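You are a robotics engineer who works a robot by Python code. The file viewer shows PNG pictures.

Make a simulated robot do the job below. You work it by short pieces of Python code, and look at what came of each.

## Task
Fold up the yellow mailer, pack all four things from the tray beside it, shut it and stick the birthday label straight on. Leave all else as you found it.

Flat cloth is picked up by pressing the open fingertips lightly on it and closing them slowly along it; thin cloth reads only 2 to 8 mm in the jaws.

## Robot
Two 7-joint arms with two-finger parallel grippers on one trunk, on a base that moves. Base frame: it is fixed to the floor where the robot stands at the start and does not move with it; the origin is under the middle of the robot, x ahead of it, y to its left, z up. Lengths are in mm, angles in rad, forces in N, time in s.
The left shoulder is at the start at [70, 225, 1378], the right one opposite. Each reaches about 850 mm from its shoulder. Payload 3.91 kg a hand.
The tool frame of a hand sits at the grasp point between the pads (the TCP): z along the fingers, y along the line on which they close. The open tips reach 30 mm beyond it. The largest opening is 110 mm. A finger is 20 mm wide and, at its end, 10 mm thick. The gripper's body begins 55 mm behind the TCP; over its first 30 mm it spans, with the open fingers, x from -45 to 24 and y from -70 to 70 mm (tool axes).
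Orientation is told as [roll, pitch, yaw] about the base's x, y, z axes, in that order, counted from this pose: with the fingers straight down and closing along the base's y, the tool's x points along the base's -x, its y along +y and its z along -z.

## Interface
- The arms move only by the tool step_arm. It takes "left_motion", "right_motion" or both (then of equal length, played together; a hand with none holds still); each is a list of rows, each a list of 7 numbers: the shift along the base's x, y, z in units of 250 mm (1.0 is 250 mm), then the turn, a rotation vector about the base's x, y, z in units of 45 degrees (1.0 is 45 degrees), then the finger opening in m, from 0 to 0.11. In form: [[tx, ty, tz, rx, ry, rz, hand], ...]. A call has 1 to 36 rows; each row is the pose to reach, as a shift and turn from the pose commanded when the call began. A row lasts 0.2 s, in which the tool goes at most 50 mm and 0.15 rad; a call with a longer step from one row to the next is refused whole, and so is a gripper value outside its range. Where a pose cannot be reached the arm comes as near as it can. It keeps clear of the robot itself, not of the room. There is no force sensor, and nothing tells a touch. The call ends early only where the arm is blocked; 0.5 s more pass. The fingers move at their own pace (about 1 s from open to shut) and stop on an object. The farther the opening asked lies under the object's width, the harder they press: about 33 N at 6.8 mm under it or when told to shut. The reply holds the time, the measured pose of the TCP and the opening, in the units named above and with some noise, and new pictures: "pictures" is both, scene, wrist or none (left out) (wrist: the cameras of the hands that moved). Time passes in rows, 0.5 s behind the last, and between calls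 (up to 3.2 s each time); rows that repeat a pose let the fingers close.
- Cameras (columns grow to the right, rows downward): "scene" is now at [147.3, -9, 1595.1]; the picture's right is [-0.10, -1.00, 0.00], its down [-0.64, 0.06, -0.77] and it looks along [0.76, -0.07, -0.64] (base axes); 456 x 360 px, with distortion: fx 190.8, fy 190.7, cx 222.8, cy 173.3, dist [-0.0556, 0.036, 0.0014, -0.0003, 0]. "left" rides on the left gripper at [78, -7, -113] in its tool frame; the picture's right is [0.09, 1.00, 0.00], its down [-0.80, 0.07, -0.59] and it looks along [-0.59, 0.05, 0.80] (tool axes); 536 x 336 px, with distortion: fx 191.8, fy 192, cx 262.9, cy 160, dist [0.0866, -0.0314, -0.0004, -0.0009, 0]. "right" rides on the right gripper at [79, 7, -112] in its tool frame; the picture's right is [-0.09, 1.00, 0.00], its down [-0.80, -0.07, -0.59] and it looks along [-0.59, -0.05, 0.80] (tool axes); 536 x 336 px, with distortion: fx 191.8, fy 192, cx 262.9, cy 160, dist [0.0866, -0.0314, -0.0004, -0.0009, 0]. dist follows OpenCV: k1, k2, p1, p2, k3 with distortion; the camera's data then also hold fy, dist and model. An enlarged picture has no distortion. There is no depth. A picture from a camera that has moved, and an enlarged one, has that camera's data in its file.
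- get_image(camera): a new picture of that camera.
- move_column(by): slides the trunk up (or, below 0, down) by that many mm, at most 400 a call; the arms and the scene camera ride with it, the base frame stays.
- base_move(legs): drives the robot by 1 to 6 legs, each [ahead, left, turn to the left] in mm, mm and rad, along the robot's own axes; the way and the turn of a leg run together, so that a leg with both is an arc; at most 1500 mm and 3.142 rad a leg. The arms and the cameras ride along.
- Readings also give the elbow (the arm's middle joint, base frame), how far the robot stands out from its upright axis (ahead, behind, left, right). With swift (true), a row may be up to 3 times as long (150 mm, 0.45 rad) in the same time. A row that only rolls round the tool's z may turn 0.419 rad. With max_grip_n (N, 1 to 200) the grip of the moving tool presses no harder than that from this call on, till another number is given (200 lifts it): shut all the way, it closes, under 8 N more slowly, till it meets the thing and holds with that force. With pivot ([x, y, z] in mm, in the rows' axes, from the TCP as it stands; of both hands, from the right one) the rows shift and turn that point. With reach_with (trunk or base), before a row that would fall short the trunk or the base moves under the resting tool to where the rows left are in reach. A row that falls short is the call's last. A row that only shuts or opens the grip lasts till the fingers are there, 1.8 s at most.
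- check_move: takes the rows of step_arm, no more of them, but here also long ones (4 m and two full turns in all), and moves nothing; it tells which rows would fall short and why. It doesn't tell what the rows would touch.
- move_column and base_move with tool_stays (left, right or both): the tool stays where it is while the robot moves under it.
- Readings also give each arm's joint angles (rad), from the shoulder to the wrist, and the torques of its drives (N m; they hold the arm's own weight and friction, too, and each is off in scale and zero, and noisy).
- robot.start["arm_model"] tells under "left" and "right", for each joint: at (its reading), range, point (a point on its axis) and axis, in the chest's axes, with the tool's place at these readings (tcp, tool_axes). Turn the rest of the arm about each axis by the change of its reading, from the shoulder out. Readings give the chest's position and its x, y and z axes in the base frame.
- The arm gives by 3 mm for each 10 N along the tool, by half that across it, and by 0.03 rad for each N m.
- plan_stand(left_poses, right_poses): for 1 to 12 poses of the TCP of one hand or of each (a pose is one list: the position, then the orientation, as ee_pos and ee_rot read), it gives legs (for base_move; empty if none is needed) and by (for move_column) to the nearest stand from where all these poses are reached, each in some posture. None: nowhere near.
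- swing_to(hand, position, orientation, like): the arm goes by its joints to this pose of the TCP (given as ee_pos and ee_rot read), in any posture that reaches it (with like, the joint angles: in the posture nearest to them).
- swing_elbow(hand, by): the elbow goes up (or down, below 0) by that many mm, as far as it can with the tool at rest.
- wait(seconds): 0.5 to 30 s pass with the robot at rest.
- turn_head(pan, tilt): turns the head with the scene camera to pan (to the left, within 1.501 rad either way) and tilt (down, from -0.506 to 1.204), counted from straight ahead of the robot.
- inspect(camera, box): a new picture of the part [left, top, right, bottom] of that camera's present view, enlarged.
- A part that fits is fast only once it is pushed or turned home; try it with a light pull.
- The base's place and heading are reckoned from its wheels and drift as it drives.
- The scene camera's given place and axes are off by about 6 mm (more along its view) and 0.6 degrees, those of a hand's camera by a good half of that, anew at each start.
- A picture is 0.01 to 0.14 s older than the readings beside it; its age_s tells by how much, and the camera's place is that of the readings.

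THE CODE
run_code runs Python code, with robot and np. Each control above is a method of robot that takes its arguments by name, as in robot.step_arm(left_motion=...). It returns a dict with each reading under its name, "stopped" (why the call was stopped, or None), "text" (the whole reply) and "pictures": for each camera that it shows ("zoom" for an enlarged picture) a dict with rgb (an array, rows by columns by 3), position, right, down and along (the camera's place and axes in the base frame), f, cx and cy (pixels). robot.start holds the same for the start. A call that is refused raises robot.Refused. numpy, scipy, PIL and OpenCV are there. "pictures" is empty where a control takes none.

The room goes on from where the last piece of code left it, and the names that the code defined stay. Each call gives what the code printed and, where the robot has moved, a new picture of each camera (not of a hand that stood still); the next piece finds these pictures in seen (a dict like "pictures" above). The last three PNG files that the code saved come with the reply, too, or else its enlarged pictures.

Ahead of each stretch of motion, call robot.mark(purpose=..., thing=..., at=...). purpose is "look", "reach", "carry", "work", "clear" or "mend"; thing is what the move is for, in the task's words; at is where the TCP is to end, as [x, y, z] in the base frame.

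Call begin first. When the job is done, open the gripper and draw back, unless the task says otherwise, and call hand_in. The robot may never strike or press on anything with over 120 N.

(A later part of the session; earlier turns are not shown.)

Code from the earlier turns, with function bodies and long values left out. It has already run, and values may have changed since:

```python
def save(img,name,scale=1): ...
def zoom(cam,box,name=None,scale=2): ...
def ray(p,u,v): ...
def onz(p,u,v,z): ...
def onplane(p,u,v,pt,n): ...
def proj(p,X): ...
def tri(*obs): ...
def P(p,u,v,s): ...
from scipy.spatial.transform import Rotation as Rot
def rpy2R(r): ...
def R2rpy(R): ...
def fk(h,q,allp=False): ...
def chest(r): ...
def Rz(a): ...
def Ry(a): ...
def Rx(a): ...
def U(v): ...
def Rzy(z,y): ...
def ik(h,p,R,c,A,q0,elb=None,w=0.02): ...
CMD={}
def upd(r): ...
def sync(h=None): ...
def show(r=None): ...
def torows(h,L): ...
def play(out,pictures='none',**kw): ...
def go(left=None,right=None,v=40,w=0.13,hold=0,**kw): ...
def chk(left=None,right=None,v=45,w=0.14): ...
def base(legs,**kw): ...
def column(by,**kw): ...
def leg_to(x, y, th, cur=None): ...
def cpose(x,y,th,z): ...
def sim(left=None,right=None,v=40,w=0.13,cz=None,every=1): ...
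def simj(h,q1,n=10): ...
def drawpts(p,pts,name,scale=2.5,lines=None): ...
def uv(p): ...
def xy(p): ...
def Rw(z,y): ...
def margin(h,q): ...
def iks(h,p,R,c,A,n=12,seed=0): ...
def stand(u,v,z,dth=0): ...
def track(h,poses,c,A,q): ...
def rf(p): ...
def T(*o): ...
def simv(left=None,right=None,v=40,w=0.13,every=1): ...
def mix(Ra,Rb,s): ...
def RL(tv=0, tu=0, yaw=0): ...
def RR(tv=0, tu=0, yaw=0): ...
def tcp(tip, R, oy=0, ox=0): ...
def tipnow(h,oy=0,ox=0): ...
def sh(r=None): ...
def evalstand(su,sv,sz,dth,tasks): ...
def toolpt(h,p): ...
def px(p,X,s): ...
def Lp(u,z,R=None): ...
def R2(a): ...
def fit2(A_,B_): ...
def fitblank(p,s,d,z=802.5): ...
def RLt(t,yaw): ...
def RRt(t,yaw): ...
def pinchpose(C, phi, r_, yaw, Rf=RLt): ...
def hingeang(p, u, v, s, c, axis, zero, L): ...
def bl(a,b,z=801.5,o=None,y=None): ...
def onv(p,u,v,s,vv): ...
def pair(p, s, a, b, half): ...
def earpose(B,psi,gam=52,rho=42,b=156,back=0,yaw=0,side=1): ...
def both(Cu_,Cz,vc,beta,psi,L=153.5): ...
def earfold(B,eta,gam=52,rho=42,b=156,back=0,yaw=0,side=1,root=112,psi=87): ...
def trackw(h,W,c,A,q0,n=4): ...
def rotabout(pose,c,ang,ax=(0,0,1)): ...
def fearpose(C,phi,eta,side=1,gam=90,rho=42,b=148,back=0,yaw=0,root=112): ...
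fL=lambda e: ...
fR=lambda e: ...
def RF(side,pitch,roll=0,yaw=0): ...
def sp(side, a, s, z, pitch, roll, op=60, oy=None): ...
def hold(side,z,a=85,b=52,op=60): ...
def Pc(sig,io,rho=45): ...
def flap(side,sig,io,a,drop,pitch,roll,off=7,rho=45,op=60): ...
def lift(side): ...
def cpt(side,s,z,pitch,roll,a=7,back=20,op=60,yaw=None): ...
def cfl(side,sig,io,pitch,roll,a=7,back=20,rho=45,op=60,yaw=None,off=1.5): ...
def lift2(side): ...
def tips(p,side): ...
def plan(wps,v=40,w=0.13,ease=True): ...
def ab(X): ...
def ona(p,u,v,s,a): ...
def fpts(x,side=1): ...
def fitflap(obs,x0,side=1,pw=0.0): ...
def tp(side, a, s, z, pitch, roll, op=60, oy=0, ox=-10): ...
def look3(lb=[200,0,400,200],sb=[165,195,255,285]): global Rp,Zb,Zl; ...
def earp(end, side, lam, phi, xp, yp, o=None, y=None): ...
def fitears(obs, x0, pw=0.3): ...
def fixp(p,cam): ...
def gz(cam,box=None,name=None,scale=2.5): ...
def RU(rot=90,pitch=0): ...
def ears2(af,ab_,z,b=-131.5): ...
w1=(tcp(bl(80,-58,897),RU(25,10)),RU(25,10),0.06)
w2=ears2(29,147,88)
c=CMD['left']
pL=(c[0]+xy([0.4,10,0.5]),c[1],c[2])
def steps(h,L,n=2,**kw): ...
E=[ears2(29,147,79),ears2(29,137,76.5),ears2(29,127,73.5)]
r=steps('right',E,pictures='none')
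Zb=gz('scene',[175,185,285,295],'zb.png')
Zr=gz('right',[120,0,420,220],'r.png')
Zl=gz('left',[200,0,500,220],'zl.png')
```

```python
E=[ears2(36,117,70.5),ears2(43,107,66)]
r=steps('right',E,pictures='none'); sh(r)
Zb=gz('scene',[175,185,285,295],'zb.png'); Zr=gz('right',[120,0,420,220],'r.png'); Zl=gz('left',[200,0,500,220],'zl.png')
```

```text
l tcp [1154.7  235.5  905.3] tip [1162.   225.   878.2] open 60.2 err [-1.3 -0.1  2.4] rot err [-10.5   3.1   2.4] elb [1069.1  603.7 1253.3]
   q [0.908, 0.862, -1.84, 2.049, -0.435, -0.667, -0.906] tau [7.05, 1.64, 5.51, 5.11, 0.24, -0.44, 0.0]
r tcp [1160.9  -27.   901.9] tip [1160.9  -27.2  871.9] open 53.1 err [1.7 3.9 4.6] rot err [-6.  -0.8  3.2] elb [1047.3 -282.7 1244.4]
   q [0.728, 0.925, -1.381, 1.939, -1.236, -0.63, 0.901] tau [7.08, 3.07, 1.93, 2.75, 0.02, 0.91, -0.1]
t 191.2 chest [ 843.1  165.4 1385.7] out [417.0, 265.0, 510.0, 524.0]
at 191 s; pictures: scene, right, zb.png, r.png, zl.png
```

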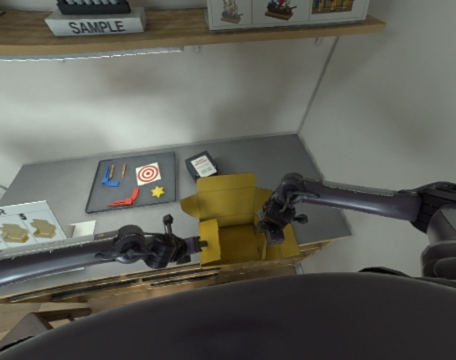

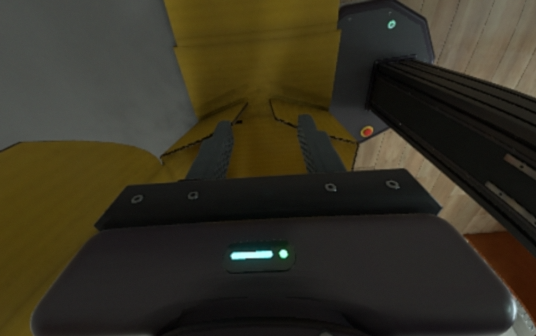

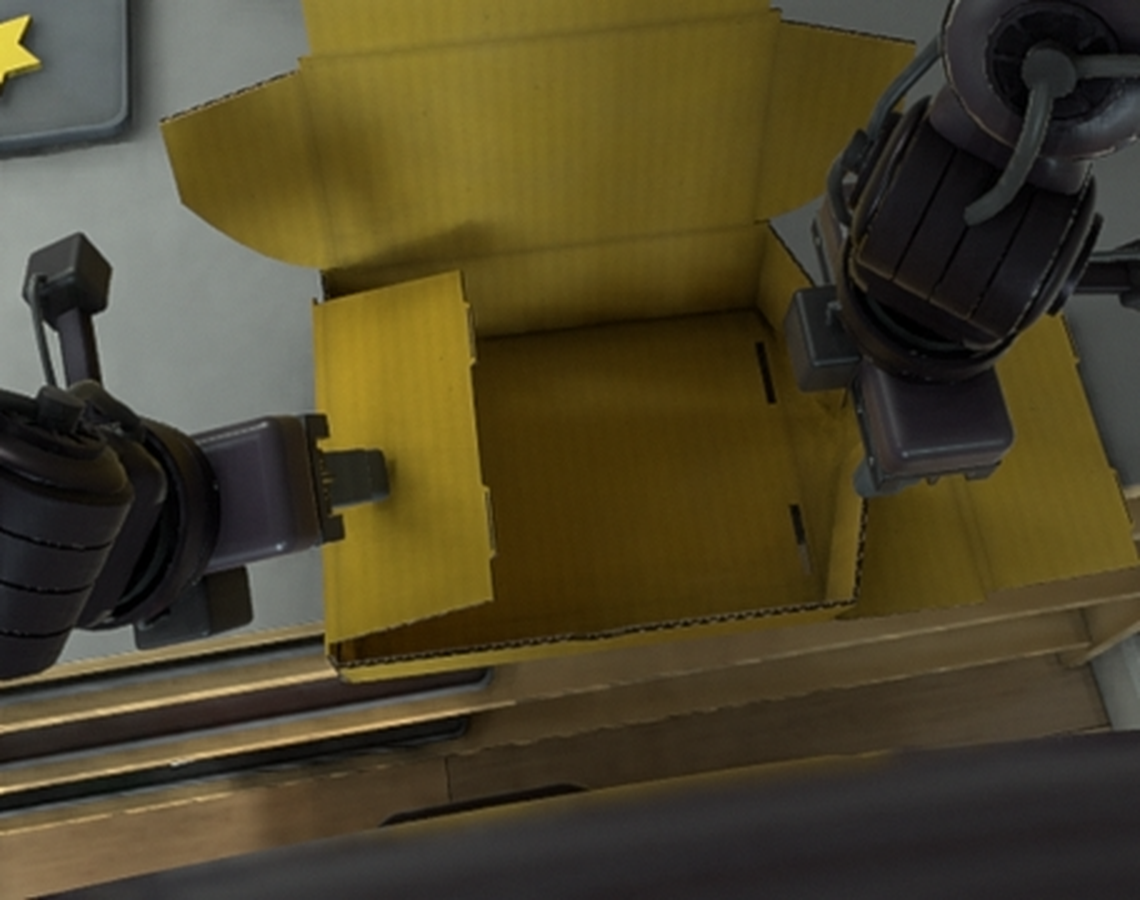

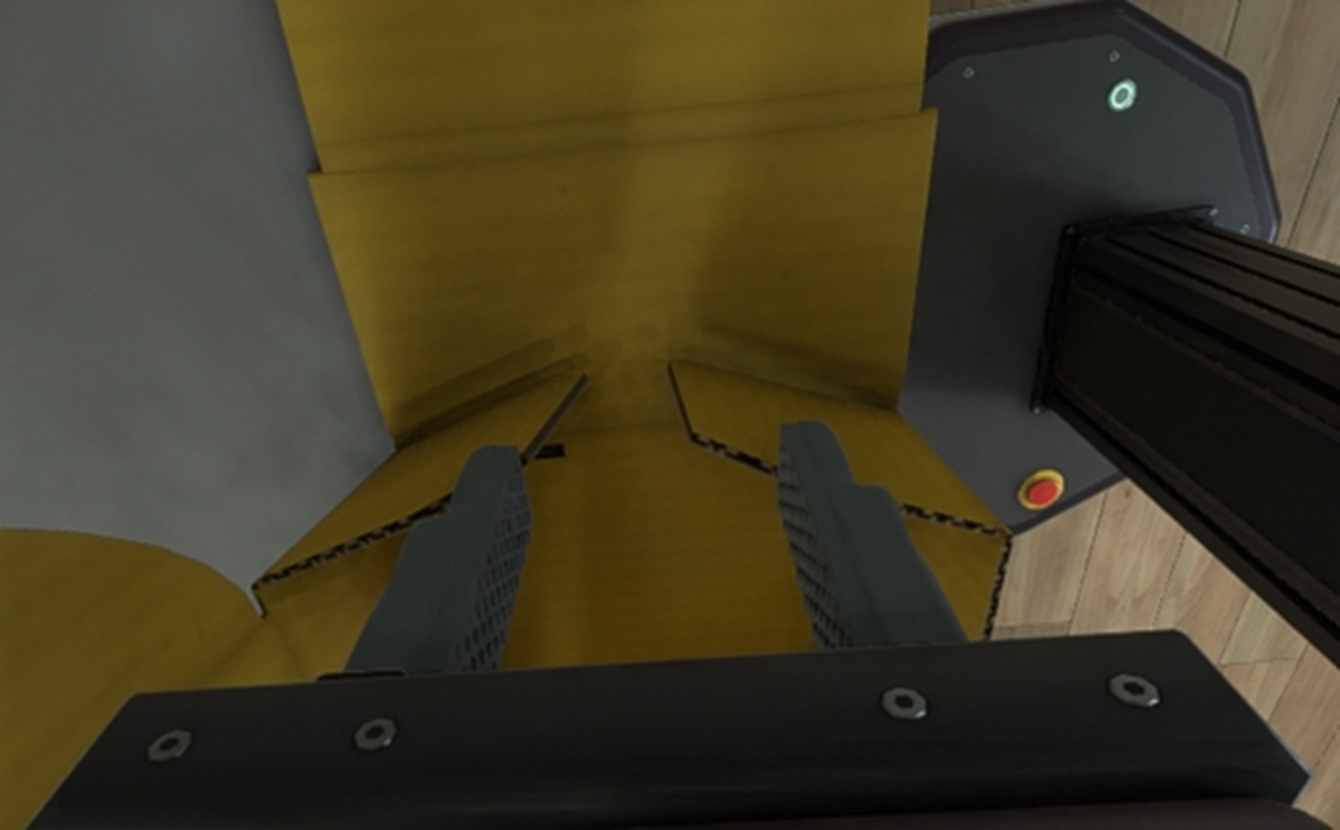

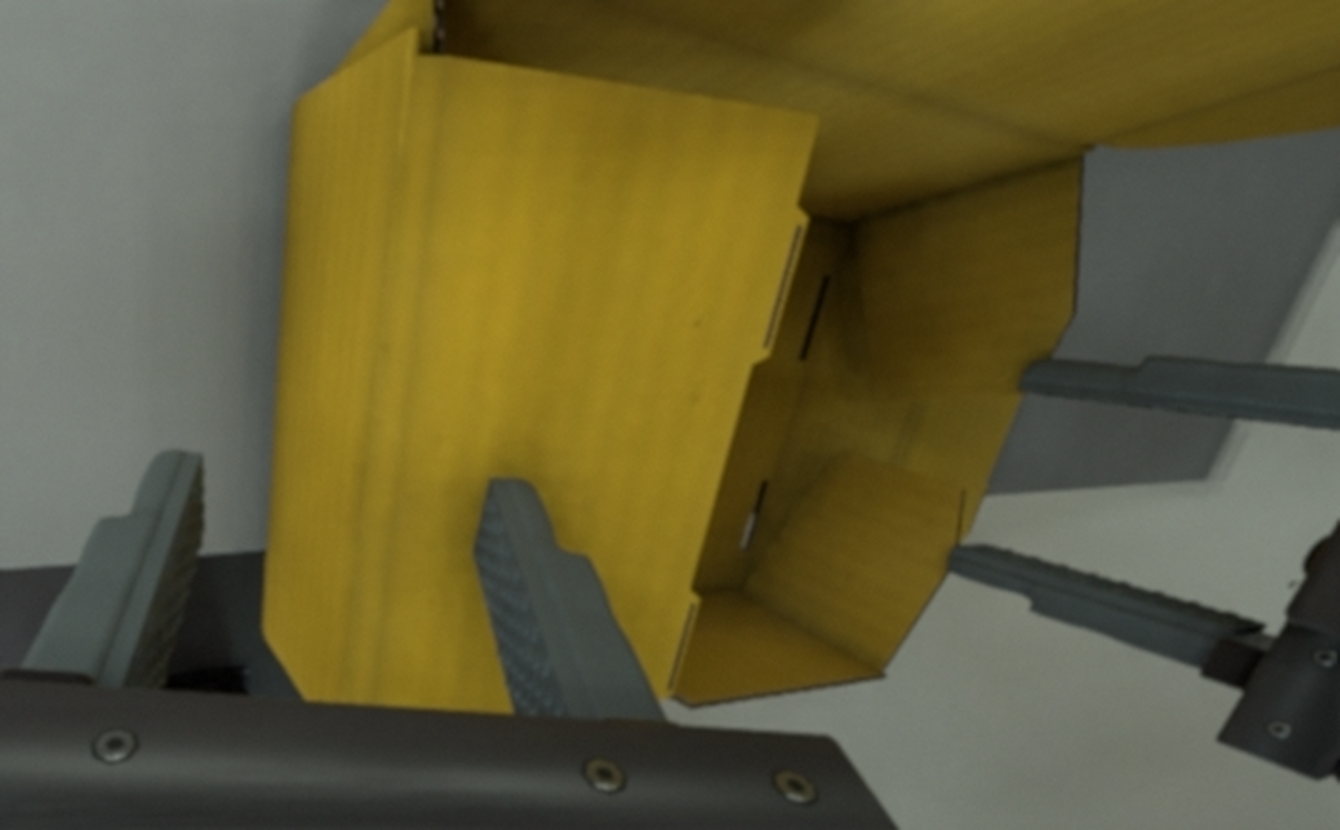

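```python
OB=np.array([1089.,105.]); YB=-0.045
print(ab(tipnow('left',30,-10)))
Q=[tp(1,59,-20,79,15,19,46),tp(1,60,-21,73,15,17,35),tp(1,60,-20,65,15,12,26),tp(1,60,-17,55,15,6,20)]
robot.mark(purpose='work',thing='left inner wall of the yellow mailer',at=list(Q[-1][0]))
r=steps('left',Q,pictures='none'); sh(r)
Zb=gz('scene',[175,185,285,295],'zb.png'); Zl=gz('left',[180,0,420,200],'zl.png')
```

```text
[58.2 94.1 85.3]
l tcp [1155.   209.6  895.6] tip [1162.7  206.   866.8] open 23.1 err [-0.7 -0.7  9.3] rot err [-9.3 -1.5  2.9] elb [1107.3  541.  1218.8]
   q [0.897, 0.572, -1.749, 1.927, -0.902, -0.906, -0.564] tau [4.65, 0.64, 2.61, 1.51, -0.15, 0.17, 0.11]
r tcp [1160.5  -27.2  901.7] tip [1160.4  -27.3  871.7] open 53.0 err [1.3 3.7 4.4] rot err [-2.9  3.1  2.2] elb [1043.  -281.3 1242. ]
   q [0.728, 0.923, -1.381, 1.932, -1.237, -0.625, 0.899] tau [6.52, 3.5, 1.29, 3.03, 0.14, 0.81, -0.11]
t 193.2 chest [ 841.4  166.1 1386.2] out [417.0, 265.0, 437.0, 524.0]
at 193 s; pictures: scene, left, zb.png, zl.png
```

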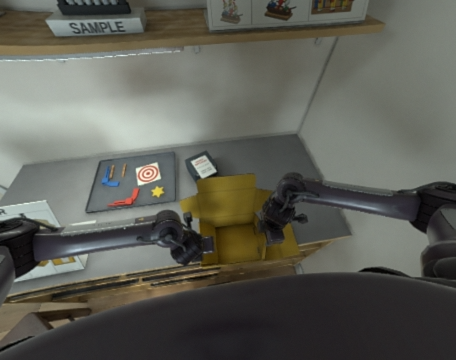

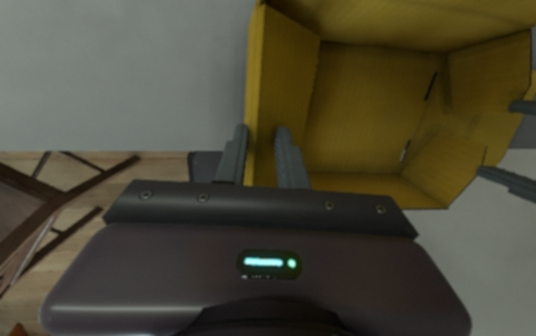

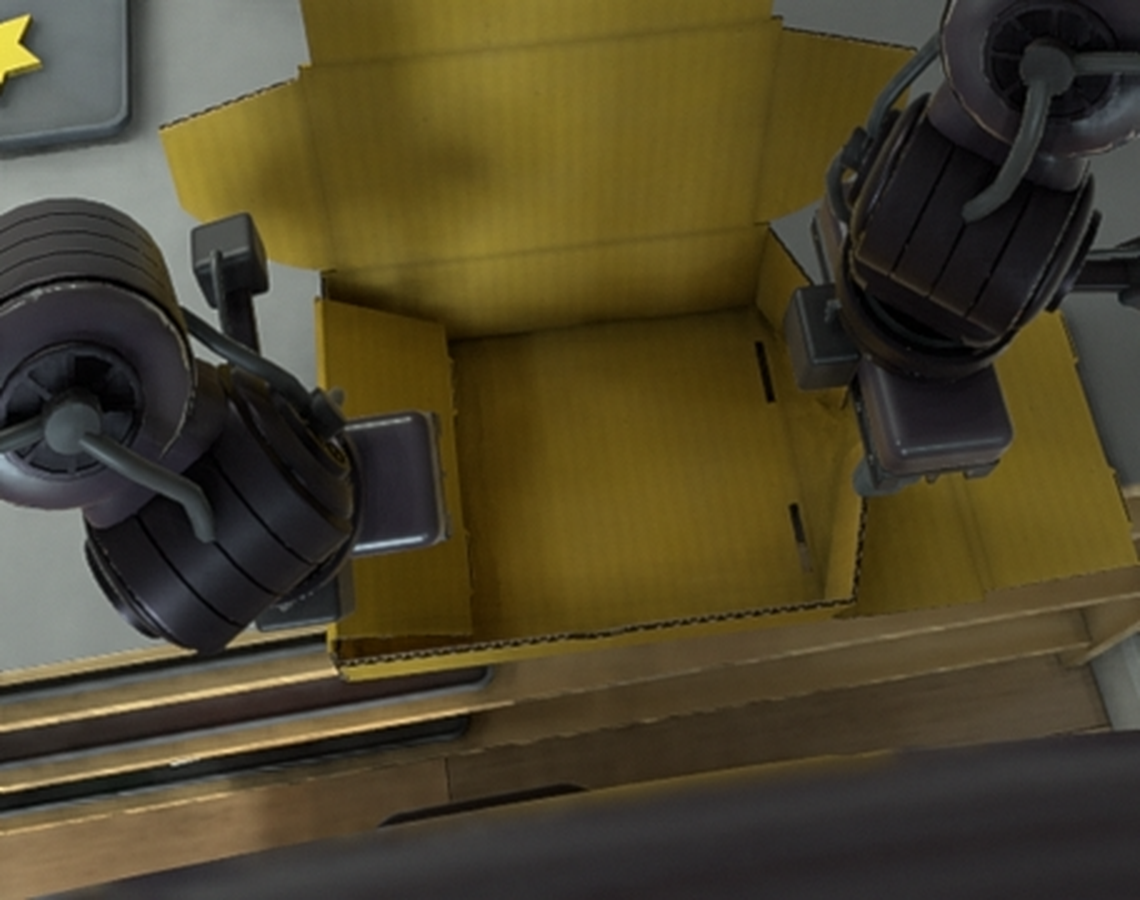

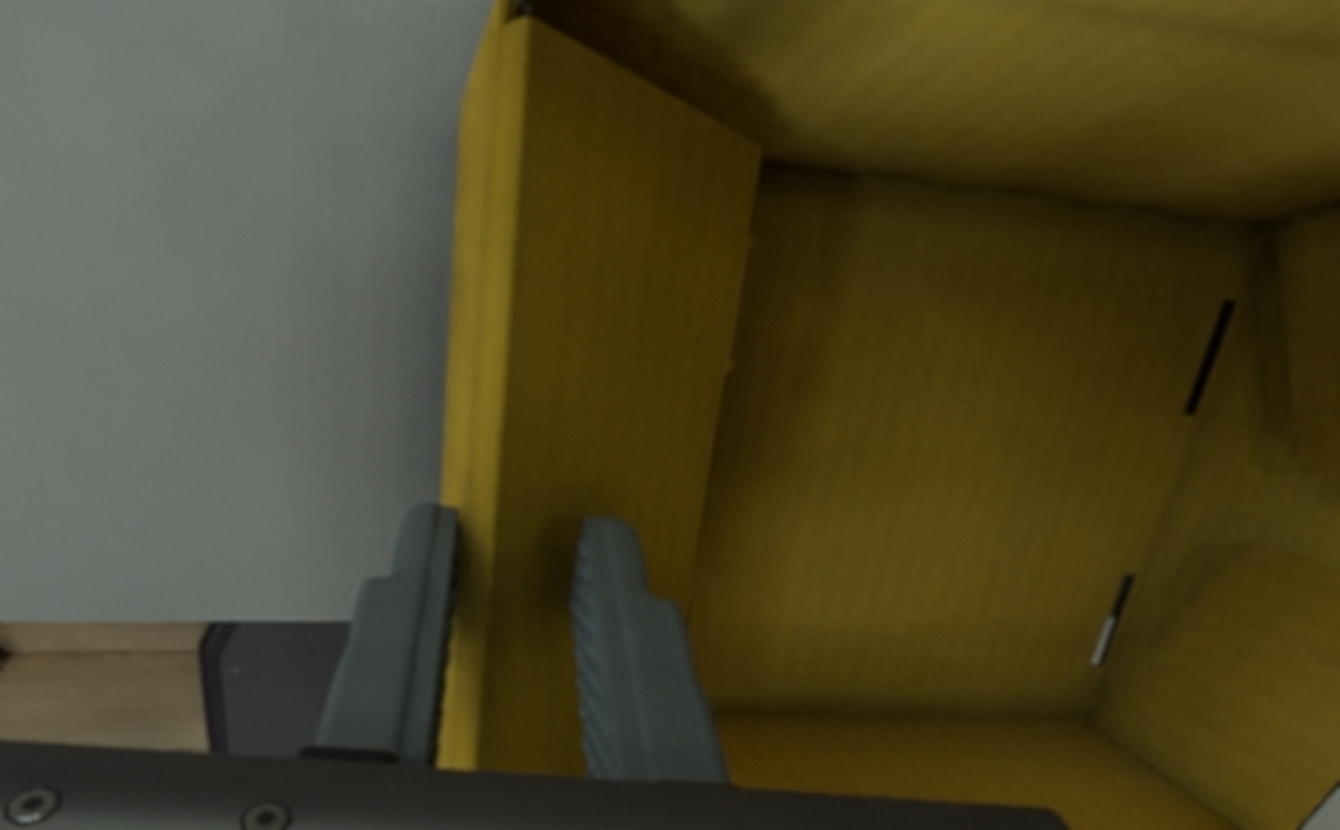

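```python
print(ab(tipnow('left',11.5,-10)),ab(tipnow('left',-11.5,-10)))
Q=[tp(1,62,-22,47,15,5,25),tp(1,64,-22,33,15,2,25),tp(1,66,-22,19,15,0,25)]
robot.mark(purpose='work',thing='left inner wall of the yellow mailer',at=list(Q[-1][0]))
r=steps('left',Q,pictures='none'); sh(r)
print(ab(tipnow('left',12.5,-10)),ab(tipnow('left',-12.5,-10)))
Zb=gz('scene',[175,185,285,295],'zb.png'); Zl=gz('left',[180,0,420,200],'zl.png')
```

```text
[59.5 92.5 64.5] [ 59.4 115.3  61.9]
l tcp [1159.5  202.5  869.6] tip [1167.3  201.7  840.6] open 30.8 err [-1.9 -1.8 18. ] rot err [-15.5  -0.6   5.3] elb [1116.2  503.9 1199.4]
   q [0.853, 0.447, -1.735, 1.772, -0.998, -0.951, -0.525] tau [3.1, 0.14, 0.97, -1.89, 0.92, 0.82, -0.08]
r tcp [1160.   -28.1  901.5] tip [1160.   -28.3  871.5] open 53.1 err [0.8 2.8 4.2] rot err [-6.   0.2  4.2] elb [1043.  -281.3 1242. ]
   q [0.728, 0.922, -1.381, 1.927, -1.237, -0.625, 0.892] tau [7.17, 3.99, 1.58, 4.04, 0.25, 1.0, -0.02]
t 195.4 chest [ 838.4  167.6 1385.5] out [416.0, 265.0, 401.0, 523.0]
[64.3 87.6 37.2] [ 64.1 112.6  36.8]
at 197 s; pictures: scene, left, zb.png, zl.png
```

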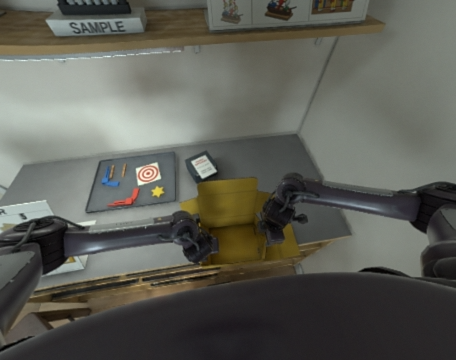

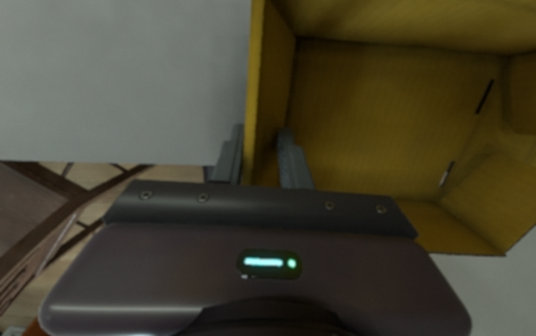

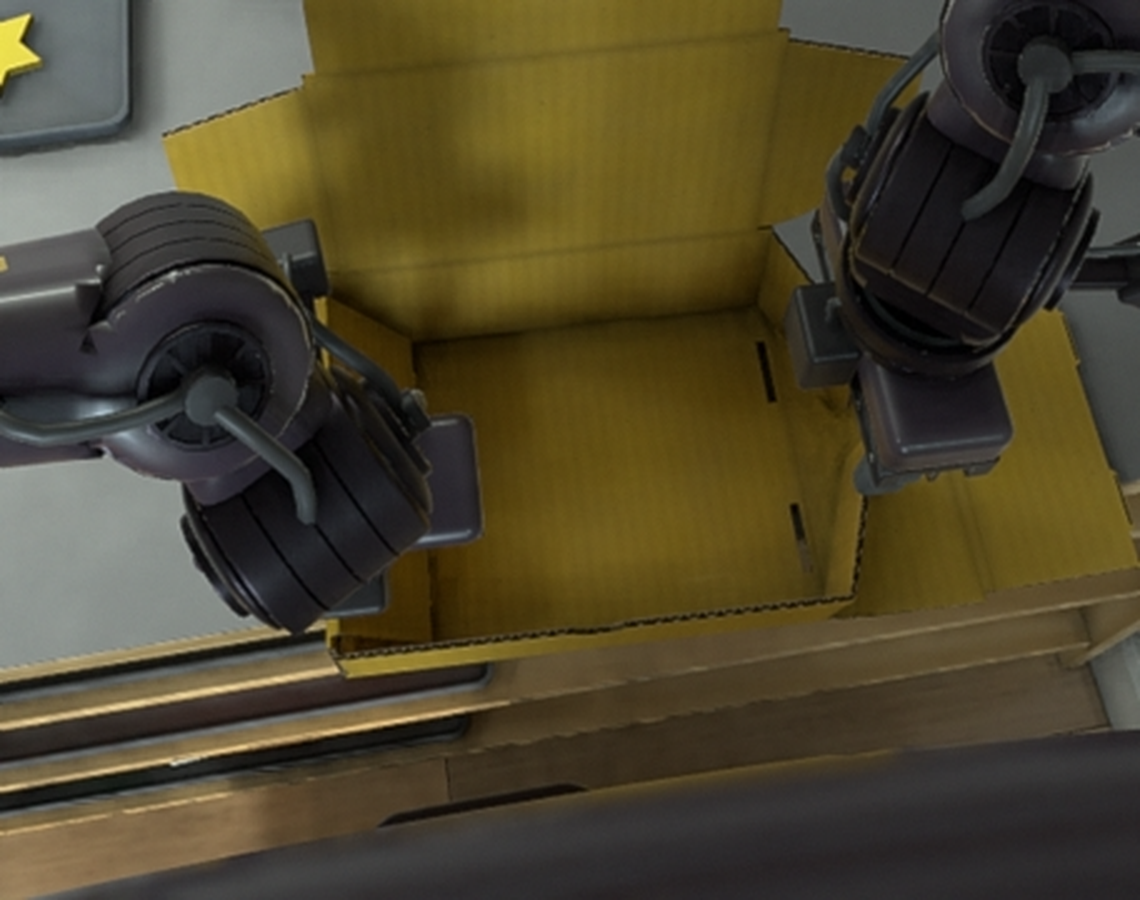

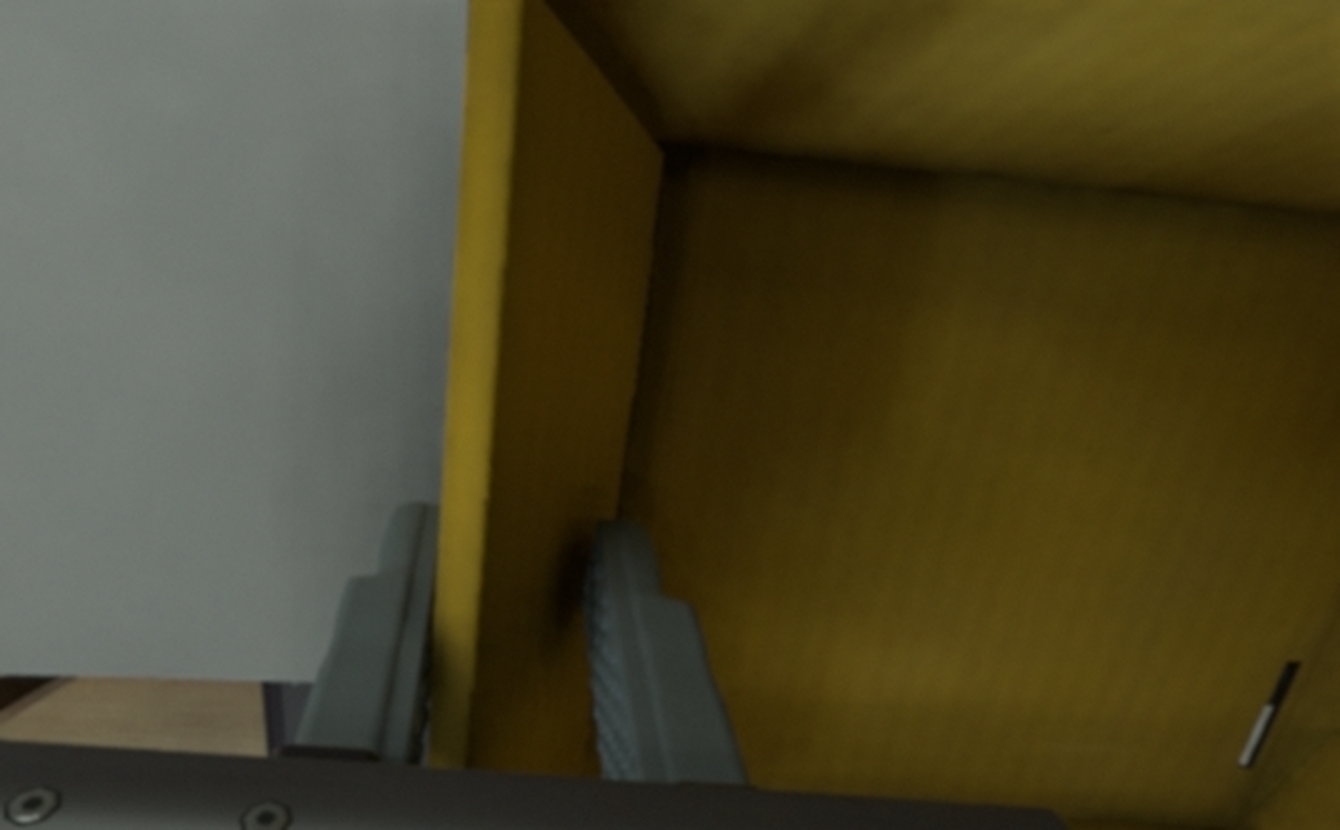

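```python
X,e=T(P(Zl,664,152,2.5),P(Zb,413,344,2.5)); print(ab(X),e)
print(ona(Zb,413,344,2.5,149),ona(Zb,431,640,2.5,7),ona(Zl,664,152,2.5,149))
for z in (2,5,10,15,20): print(z,ab(uv(onz(*P(Zl,664,152,2.5),801+z))),ab(uv(onz(*P(Zl,619,515,2.5),801+z))))
Z1=gz('scene',[190,225,240,275],'zb.png'); Z2=gz('left',None,'zl.png',2.5); Z3=gz('right',[200,100,340,200],'r.png')
sh(robot.get_image(camera='scene'))
```

```text
[155.8  71.6  -7.5] [3.5, 3.5]
[149.   68.6  19.4] [ 7.  68.2 38.8] [149.   77.5  13.4]
2 [151.2  75.6   2. ] [78.1 75.   2. ]
5 [150.6  76.1   5. ] [78.6 75.5  5. ]
10 [149.7  77.   10. ] [79.6 76.4 10. ]
15 [148.7  77.8  15. ] [80.6 77.2 15. ]
20 [147.7  78.6  20. ] [81.5 78.1 20. ]
l tcp [1159.5  202.5  869.6] tip [1167.3  201.7  840.6] open 30.8 err [-1.9 -1.8 18. ] rot err [-15.5  -0.6   5.3] elb [1116.2  503.9 1199.4]
   q [0.853, 0.447, -1.735, 1.772, -0.998, -0.951, -0.525] tau [3.1, 0.14, 0.97, -1.89, 0.92, 0.82, -0.08]
r tcp [1160.   -28.1  901.5] tip [1160.   -28.3  871.5] open 53.1 err [0.8 2.8 4.2] rot err [-6.   0.2  4.2] elb [1043.  -281.3 1242. ]
   q [0.728, 0.922, -1.381, 1.927, -1.237, -0.625, 0.892] tau [7.17, 3.99, 1.58, 4.04, 0.25, 1.0, -0.02]
t 195.4 chest [ 838.4  167.6 1385.5] out [416.0, 265.0, 401.0, 523.0]
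at 198 s; pictures: zb.png, zl.png, r.png
```

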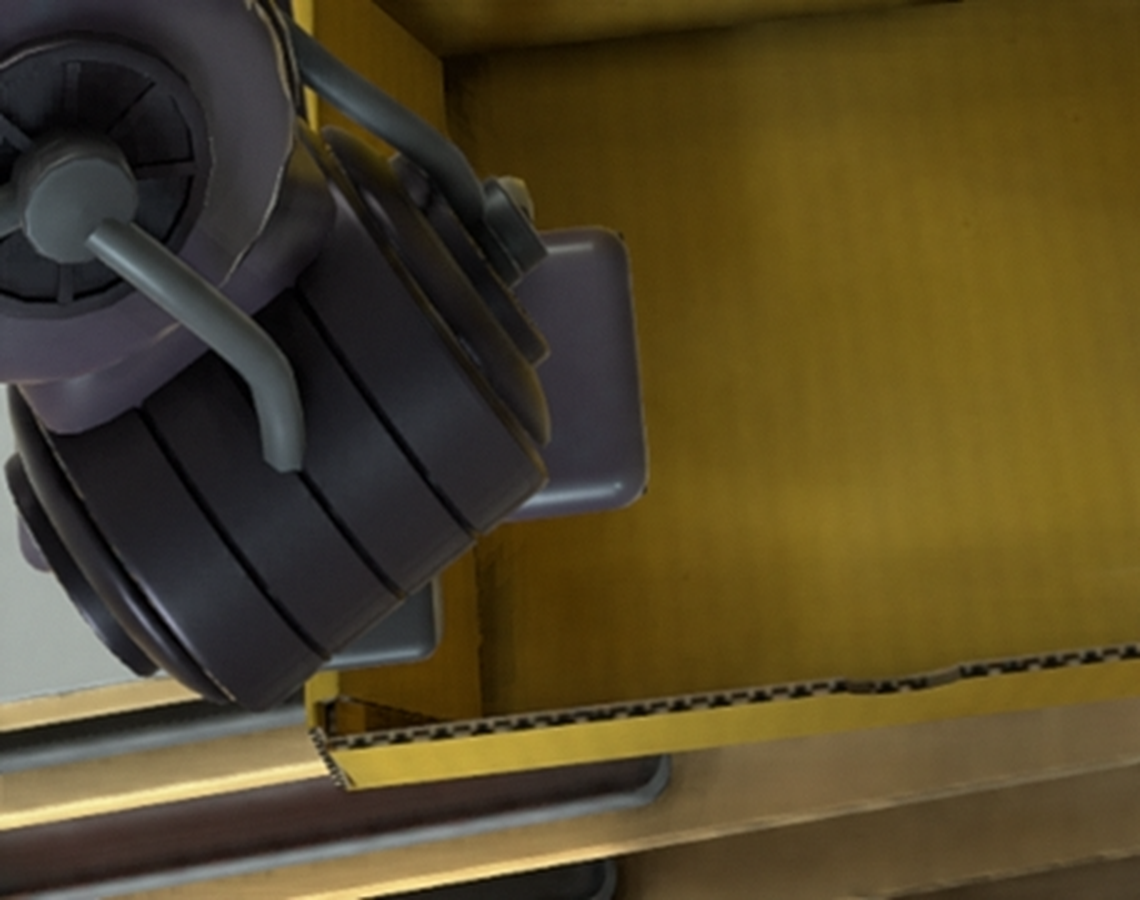

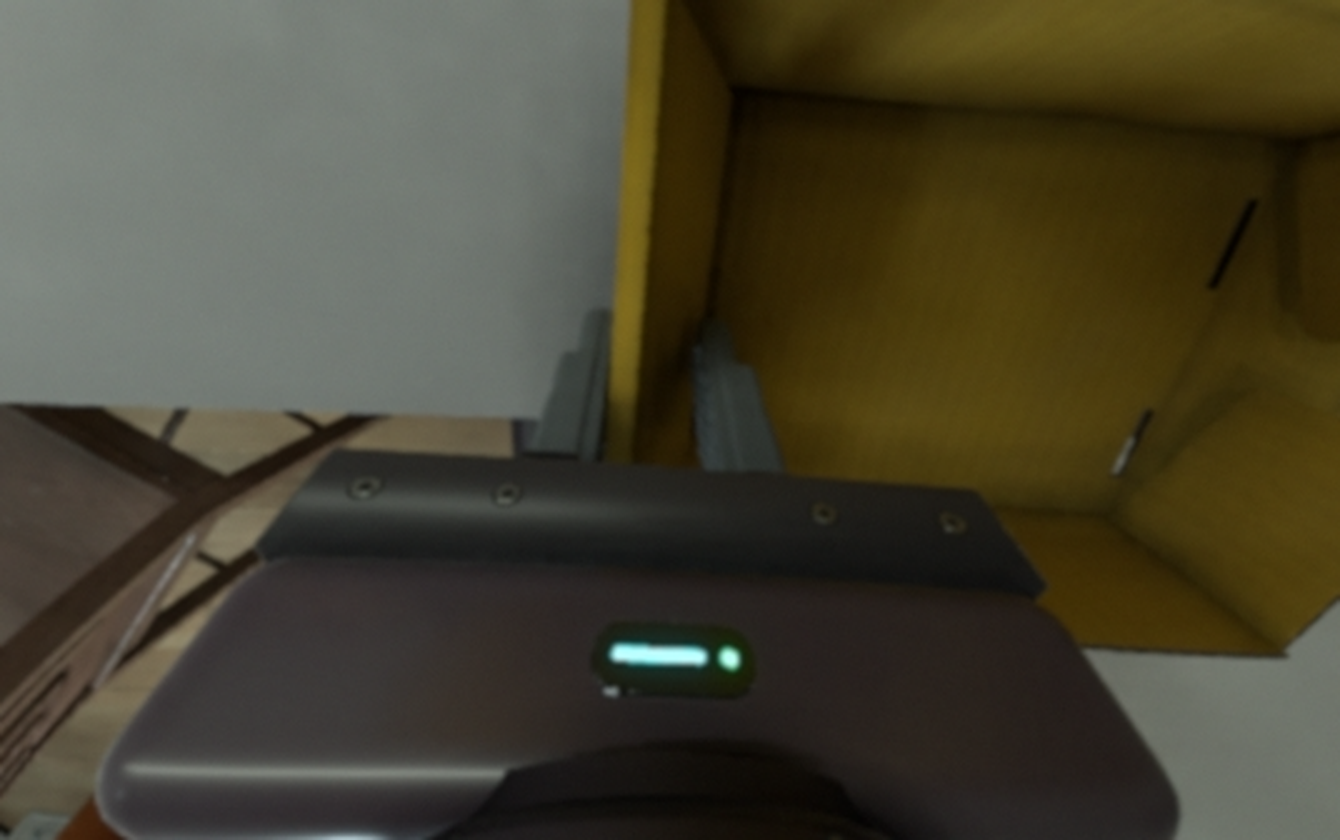

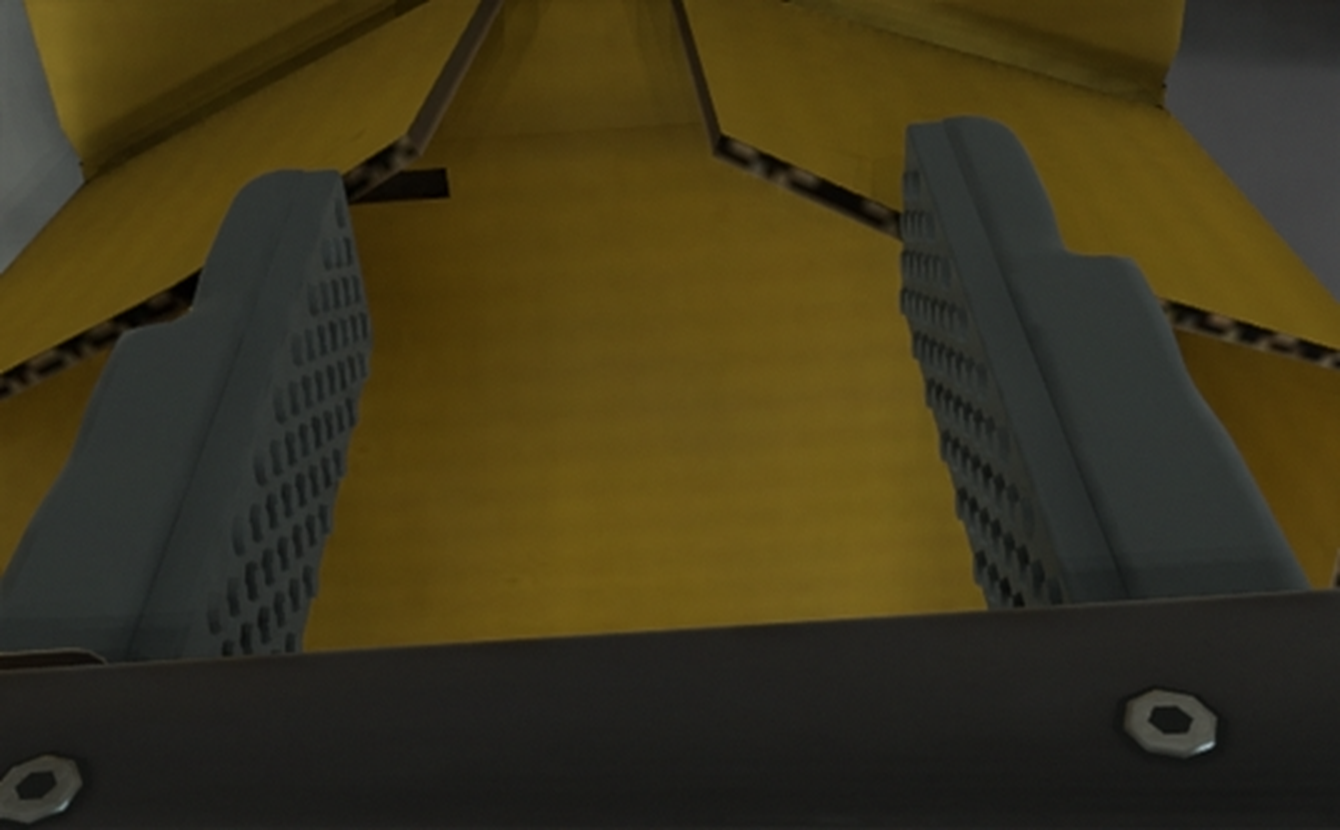

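```python
Q=[tp(1,65,-23,36.5,15,0,26),tp(1,65,-16,37,15,0,18),tp(1,65,-9,37,15,0,10),tp(1,65,-2,37,15,0,0)]
robot.mark(purpose='work',thing='left inner wall of the yellow mailer (press it out against the ears)',at=list(Q[-1][0]))
r=steps('left',Q,pictures='none'); sh(r)
Zb=gz('scene',[175,185,285,295],'zb.png'); Zl=gz('left',[180,0,420,200],'zl.png')
```

```text
l tcp [1159.8  212.3  870.5] tip [1167.6  211.9  841.5] open 8.2 err [-1.   0.4  0.9] rot err [-0.  -0.2  2.4] elb [1112.3  513.8 1202.9]
   q [0.853, 0.471, -1.738, 1.796, -1.016, -0.965, -0.518] tau [10.59, 0.6, 6.66, 5.86, -0.06, -0.61, 0.1]
r tcp [1159.5  -29.4  900.7] tip [1159.4  -29.6  870.7] open 53.0 err [0.3 1.5 3.4] rot err [-3.9  3.2  1.2] elb [1046.7 -285.1 1243.5]
   q [0.724, 0.925, -1.382, 1.937, -1.234, -0.63, 0.899] tau [8.94, 4.18, 3.12, 3.09, 0.16, 0.43, -0.1]
t 200.3 chest [ 842.2  166.  1386.4] out [417.0, 265.0, 407.0, 525.0]
at 200 s; pictures: scene, left, zb.png, zl.png
```

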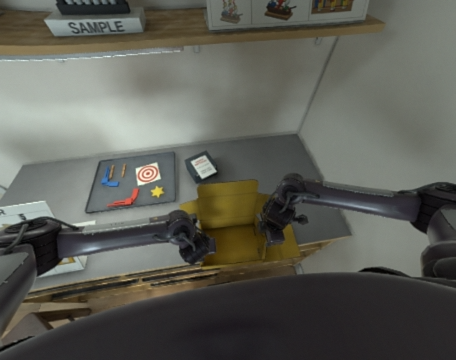

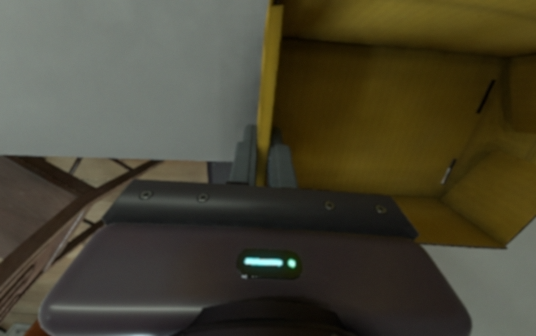

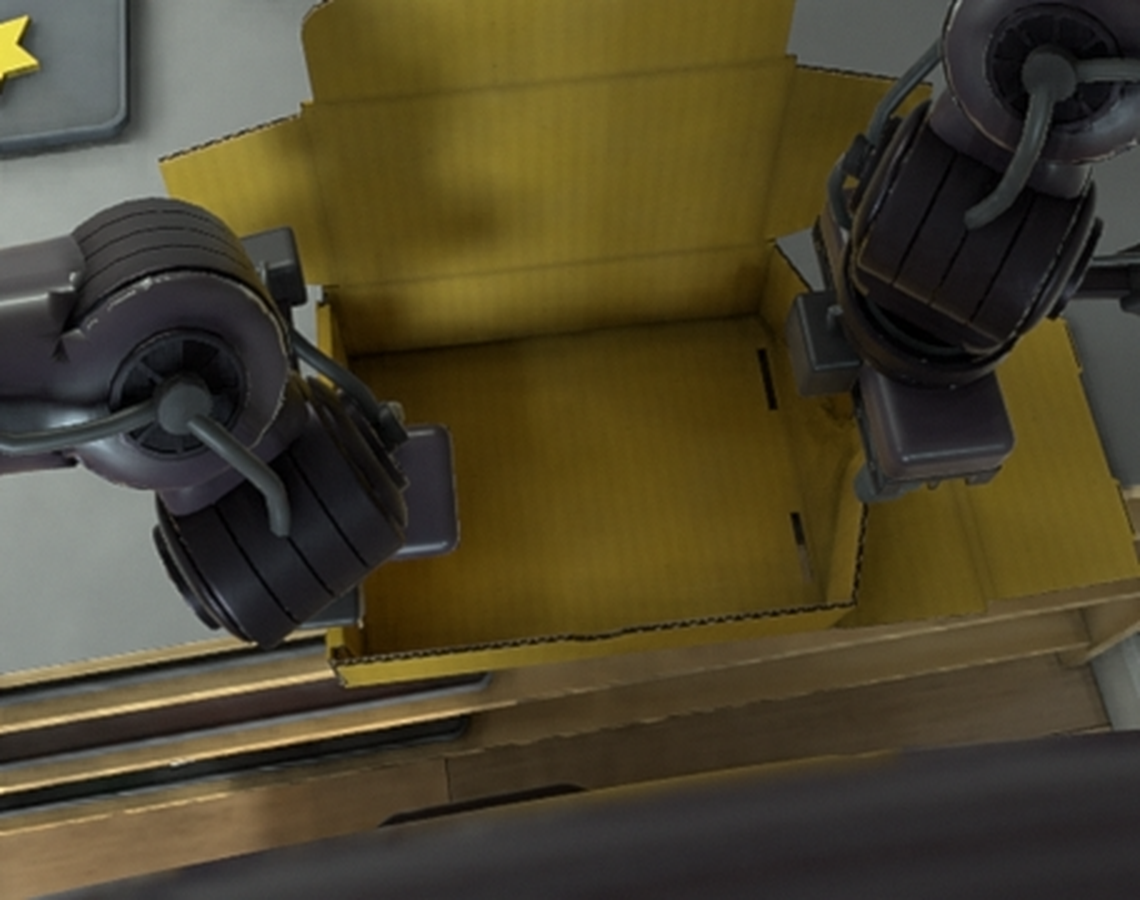

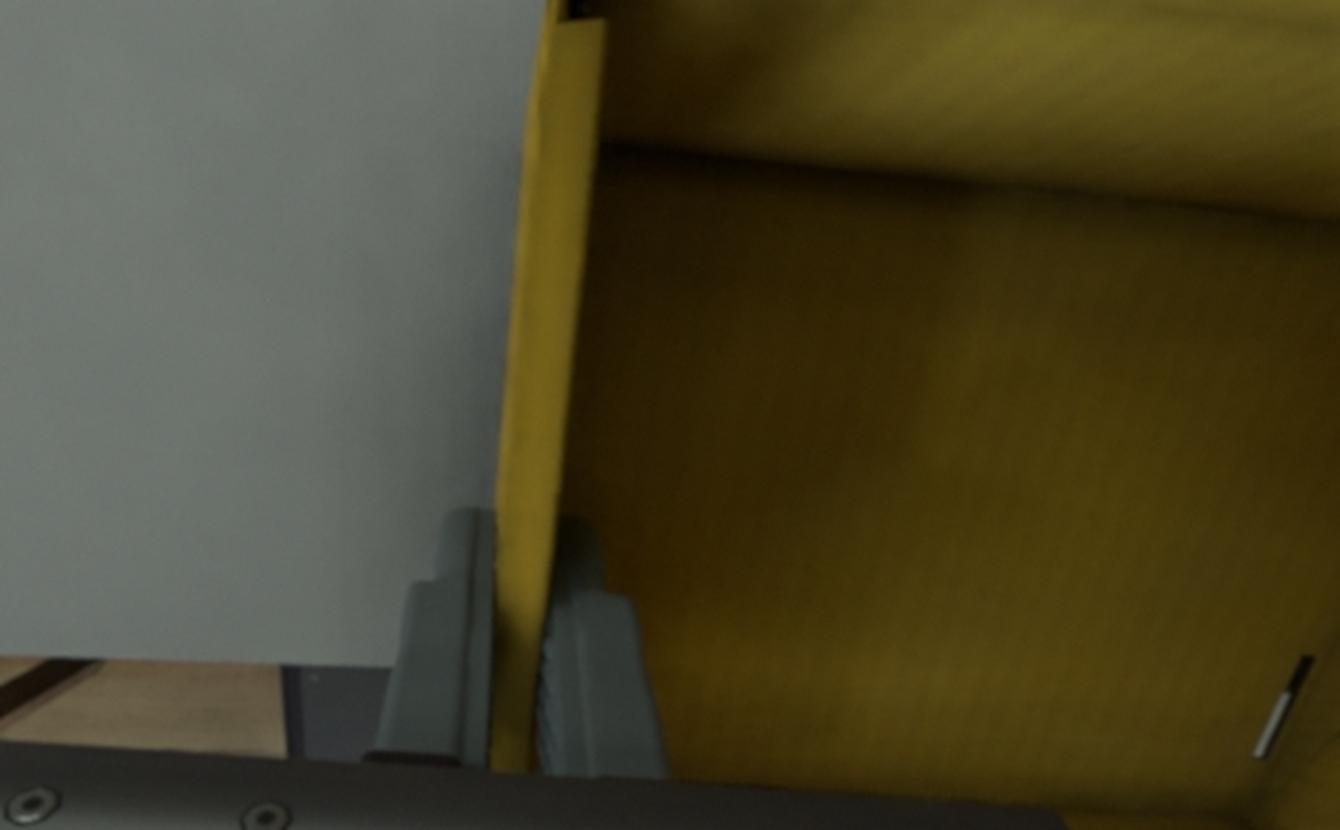

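```python
print(r['text'])
Z1=gz('scene',[195,215,245,275],'zb.png'); Z2=gz('right',[200,100,340,200],'r.png')
```

```text
t: 200.3
left_ee_pos: [1174.7, 101.3, 870.5]
left_ee_rot: [0.0, 0.262, 3.004]
left_opening: 8.2
left_joint angles: [0.853, 0.471, -1.738, 1.796, -1.016, -0.965, -0.518]
left_joint torques: [10.59, 0.6, 6.66, 5.86, -0.06, -0.61, 0.1]
left_elbow: [1156.0, 406.0, 1202.9]
right_ee_pos: [1151.5, -139.3, 900.7]
right_ee_rot: [0.003, 0.004, 1.437]
right_opening: 53.0
right_joint angles: [0.724, 0.925, -1.382, 1.937, -1.234, -0.63, 0.899]
right_joint torques: [8.94, 4.18, 3.12, 3.09, 0.16, 0.43, -0.1]
right_elbow: [1014.9, -383.1, 1243.5]
left joints allow a turn about the tool's z of: [3.142, -6.283]
trunk travel left (down, up): [-882.0, 58.0]
robot x, y, heading: [854.4, 89.1, -0.089]
stands out: [417.0, 265.0, 407.0, 525.0]
chest position: [854.2, 85.4, 1386.4]
chest axes: [[0.9962, -0.0875, -0.0028], [0.0875, 0.9962, 0.001], [0.0027, -0.0012, 1.0]]
head pan, tilt: [-0.15, 0.949]
at 200 s; pictures: zb.png, r.png
```

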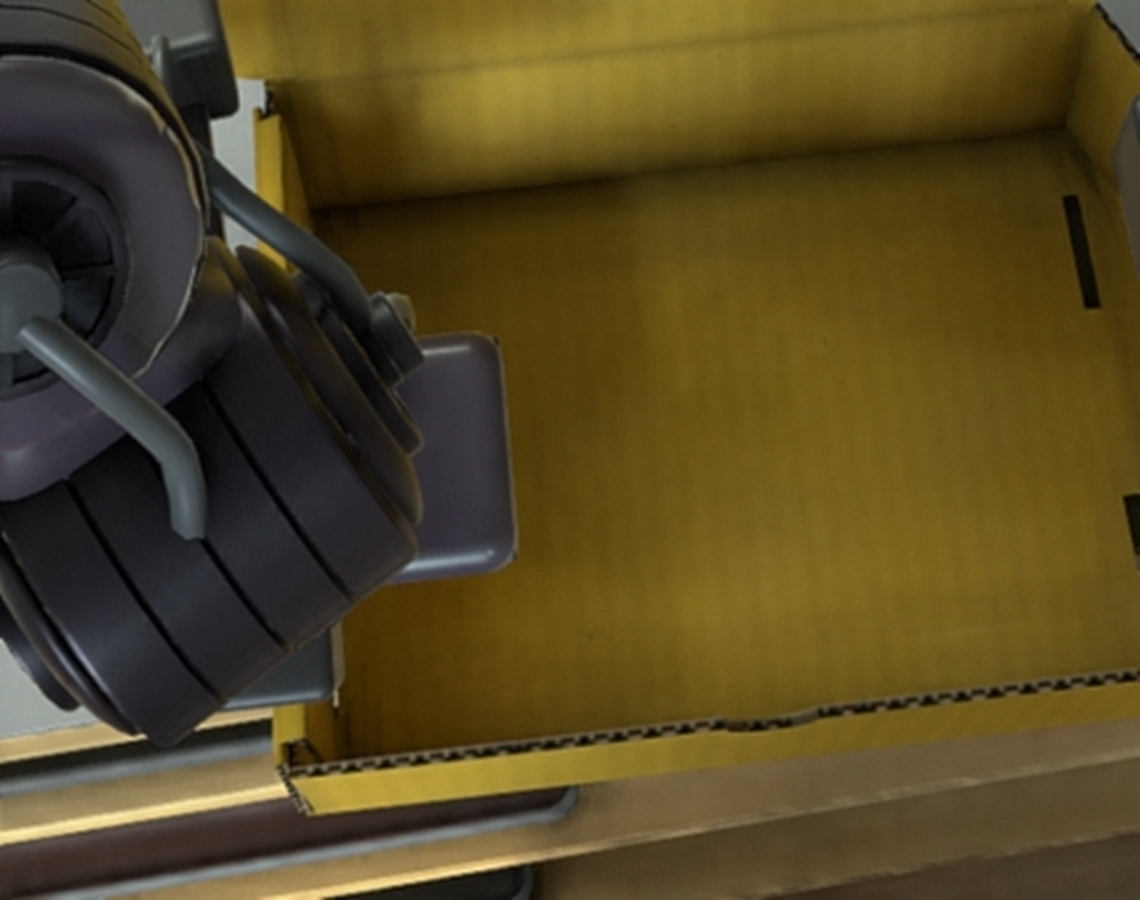

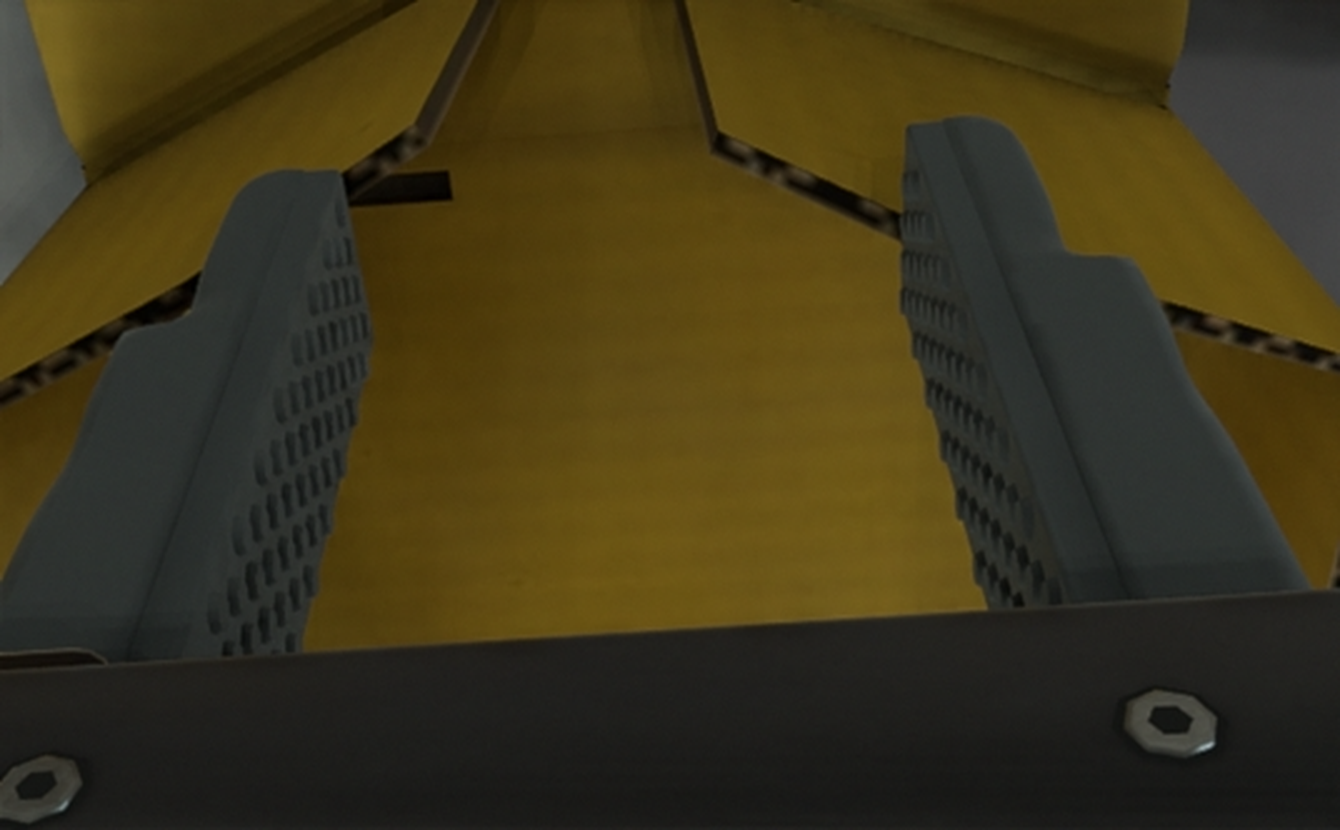

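```python
robot.mark(purpose='work',thing='left inner wall of the yellow mailer (press it down, then check the tabs)',at=list(tp(1,65,-2,30,15,0,0)[0]))
r=steps('left',[tp(1,65,-2,28,15,0,0)],n=3,pictures='none'); sh(r)
r=steps('left',[tp(1,65,-12,34,15,0,20)],n=4,pictures='none'); sh(r)
Zb=gz('scene',[195,215,245,275],'zb.png'); Zl=gz('left',[180,0,420,200],'zl.png')
```

```text
l tcp [1159.8  212.5  870.4] tip [1167.5  212.1  841.4] open 8.2 err [-1.   0.6  9.8] rot err [-0.  -0.2  2.4] elb [1112.3  513.8 1202.9]
   q [0.853, 0.469, -1.737, 1.789, -1.012, -0.962, -0.525] tau [5.05, -0.32, 3.67, 1.94, 0.37, 0.56, 0.14]
r tcp [1159.3  -29.4  900.8] tip [1159.2  -29.5  870.8] open 53.0 err [0.1 1.5 3.5] rot err [-3.9  2.2  2.2] elb [1045.2 -284.7 1244.9]
   q [0.724, 0.925, -1.382, 1.932, -1.23, -0.63, 0.895] tau [8.66, 2.89, 2.07, 3.24, 0.14, 0.83, -0.12]
t 201.2 chest [ 841.7  165.8 1387.1] out [416.0, 265.0, 407.0, 524.0]
l tcp [1160.   212.6  866.1] tip [1167.7  212.3  837.1] open 20.3 err [-0.8  0.7 -0.5] rot err [0.1 1.8 2.4] elb [1113.   510.4 1200.6]
   q [0.853, 0.473, -1.745, 1.789, -0.995, -0.962, -0.534] tau [10.74, -1.09, 7.56, 5.78, 0.02, -0.61, 0.06]
r tcp [1158.8  -28.8  900.1] tip [1158.8  -28.9  870.1] open 53.8 err [-0.4  2.1  2.8] rot err [-3.   0.1  2.2] elb [1045.  -284.7 1243.4]
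   q [0.721, 0.927, -1.384, 1.939, -1.227, -0.634, 0.897] tau [9.0, 5.51, 3.42, 3.48, 0.15, 0.18, -0.22]
t 202.4 chest [ 843.5  166.9 1386.8] out [416.0, 265.0, 408.0, 525.0]
at 202 s; pictures: scene, left, zb.png, zl.png
```

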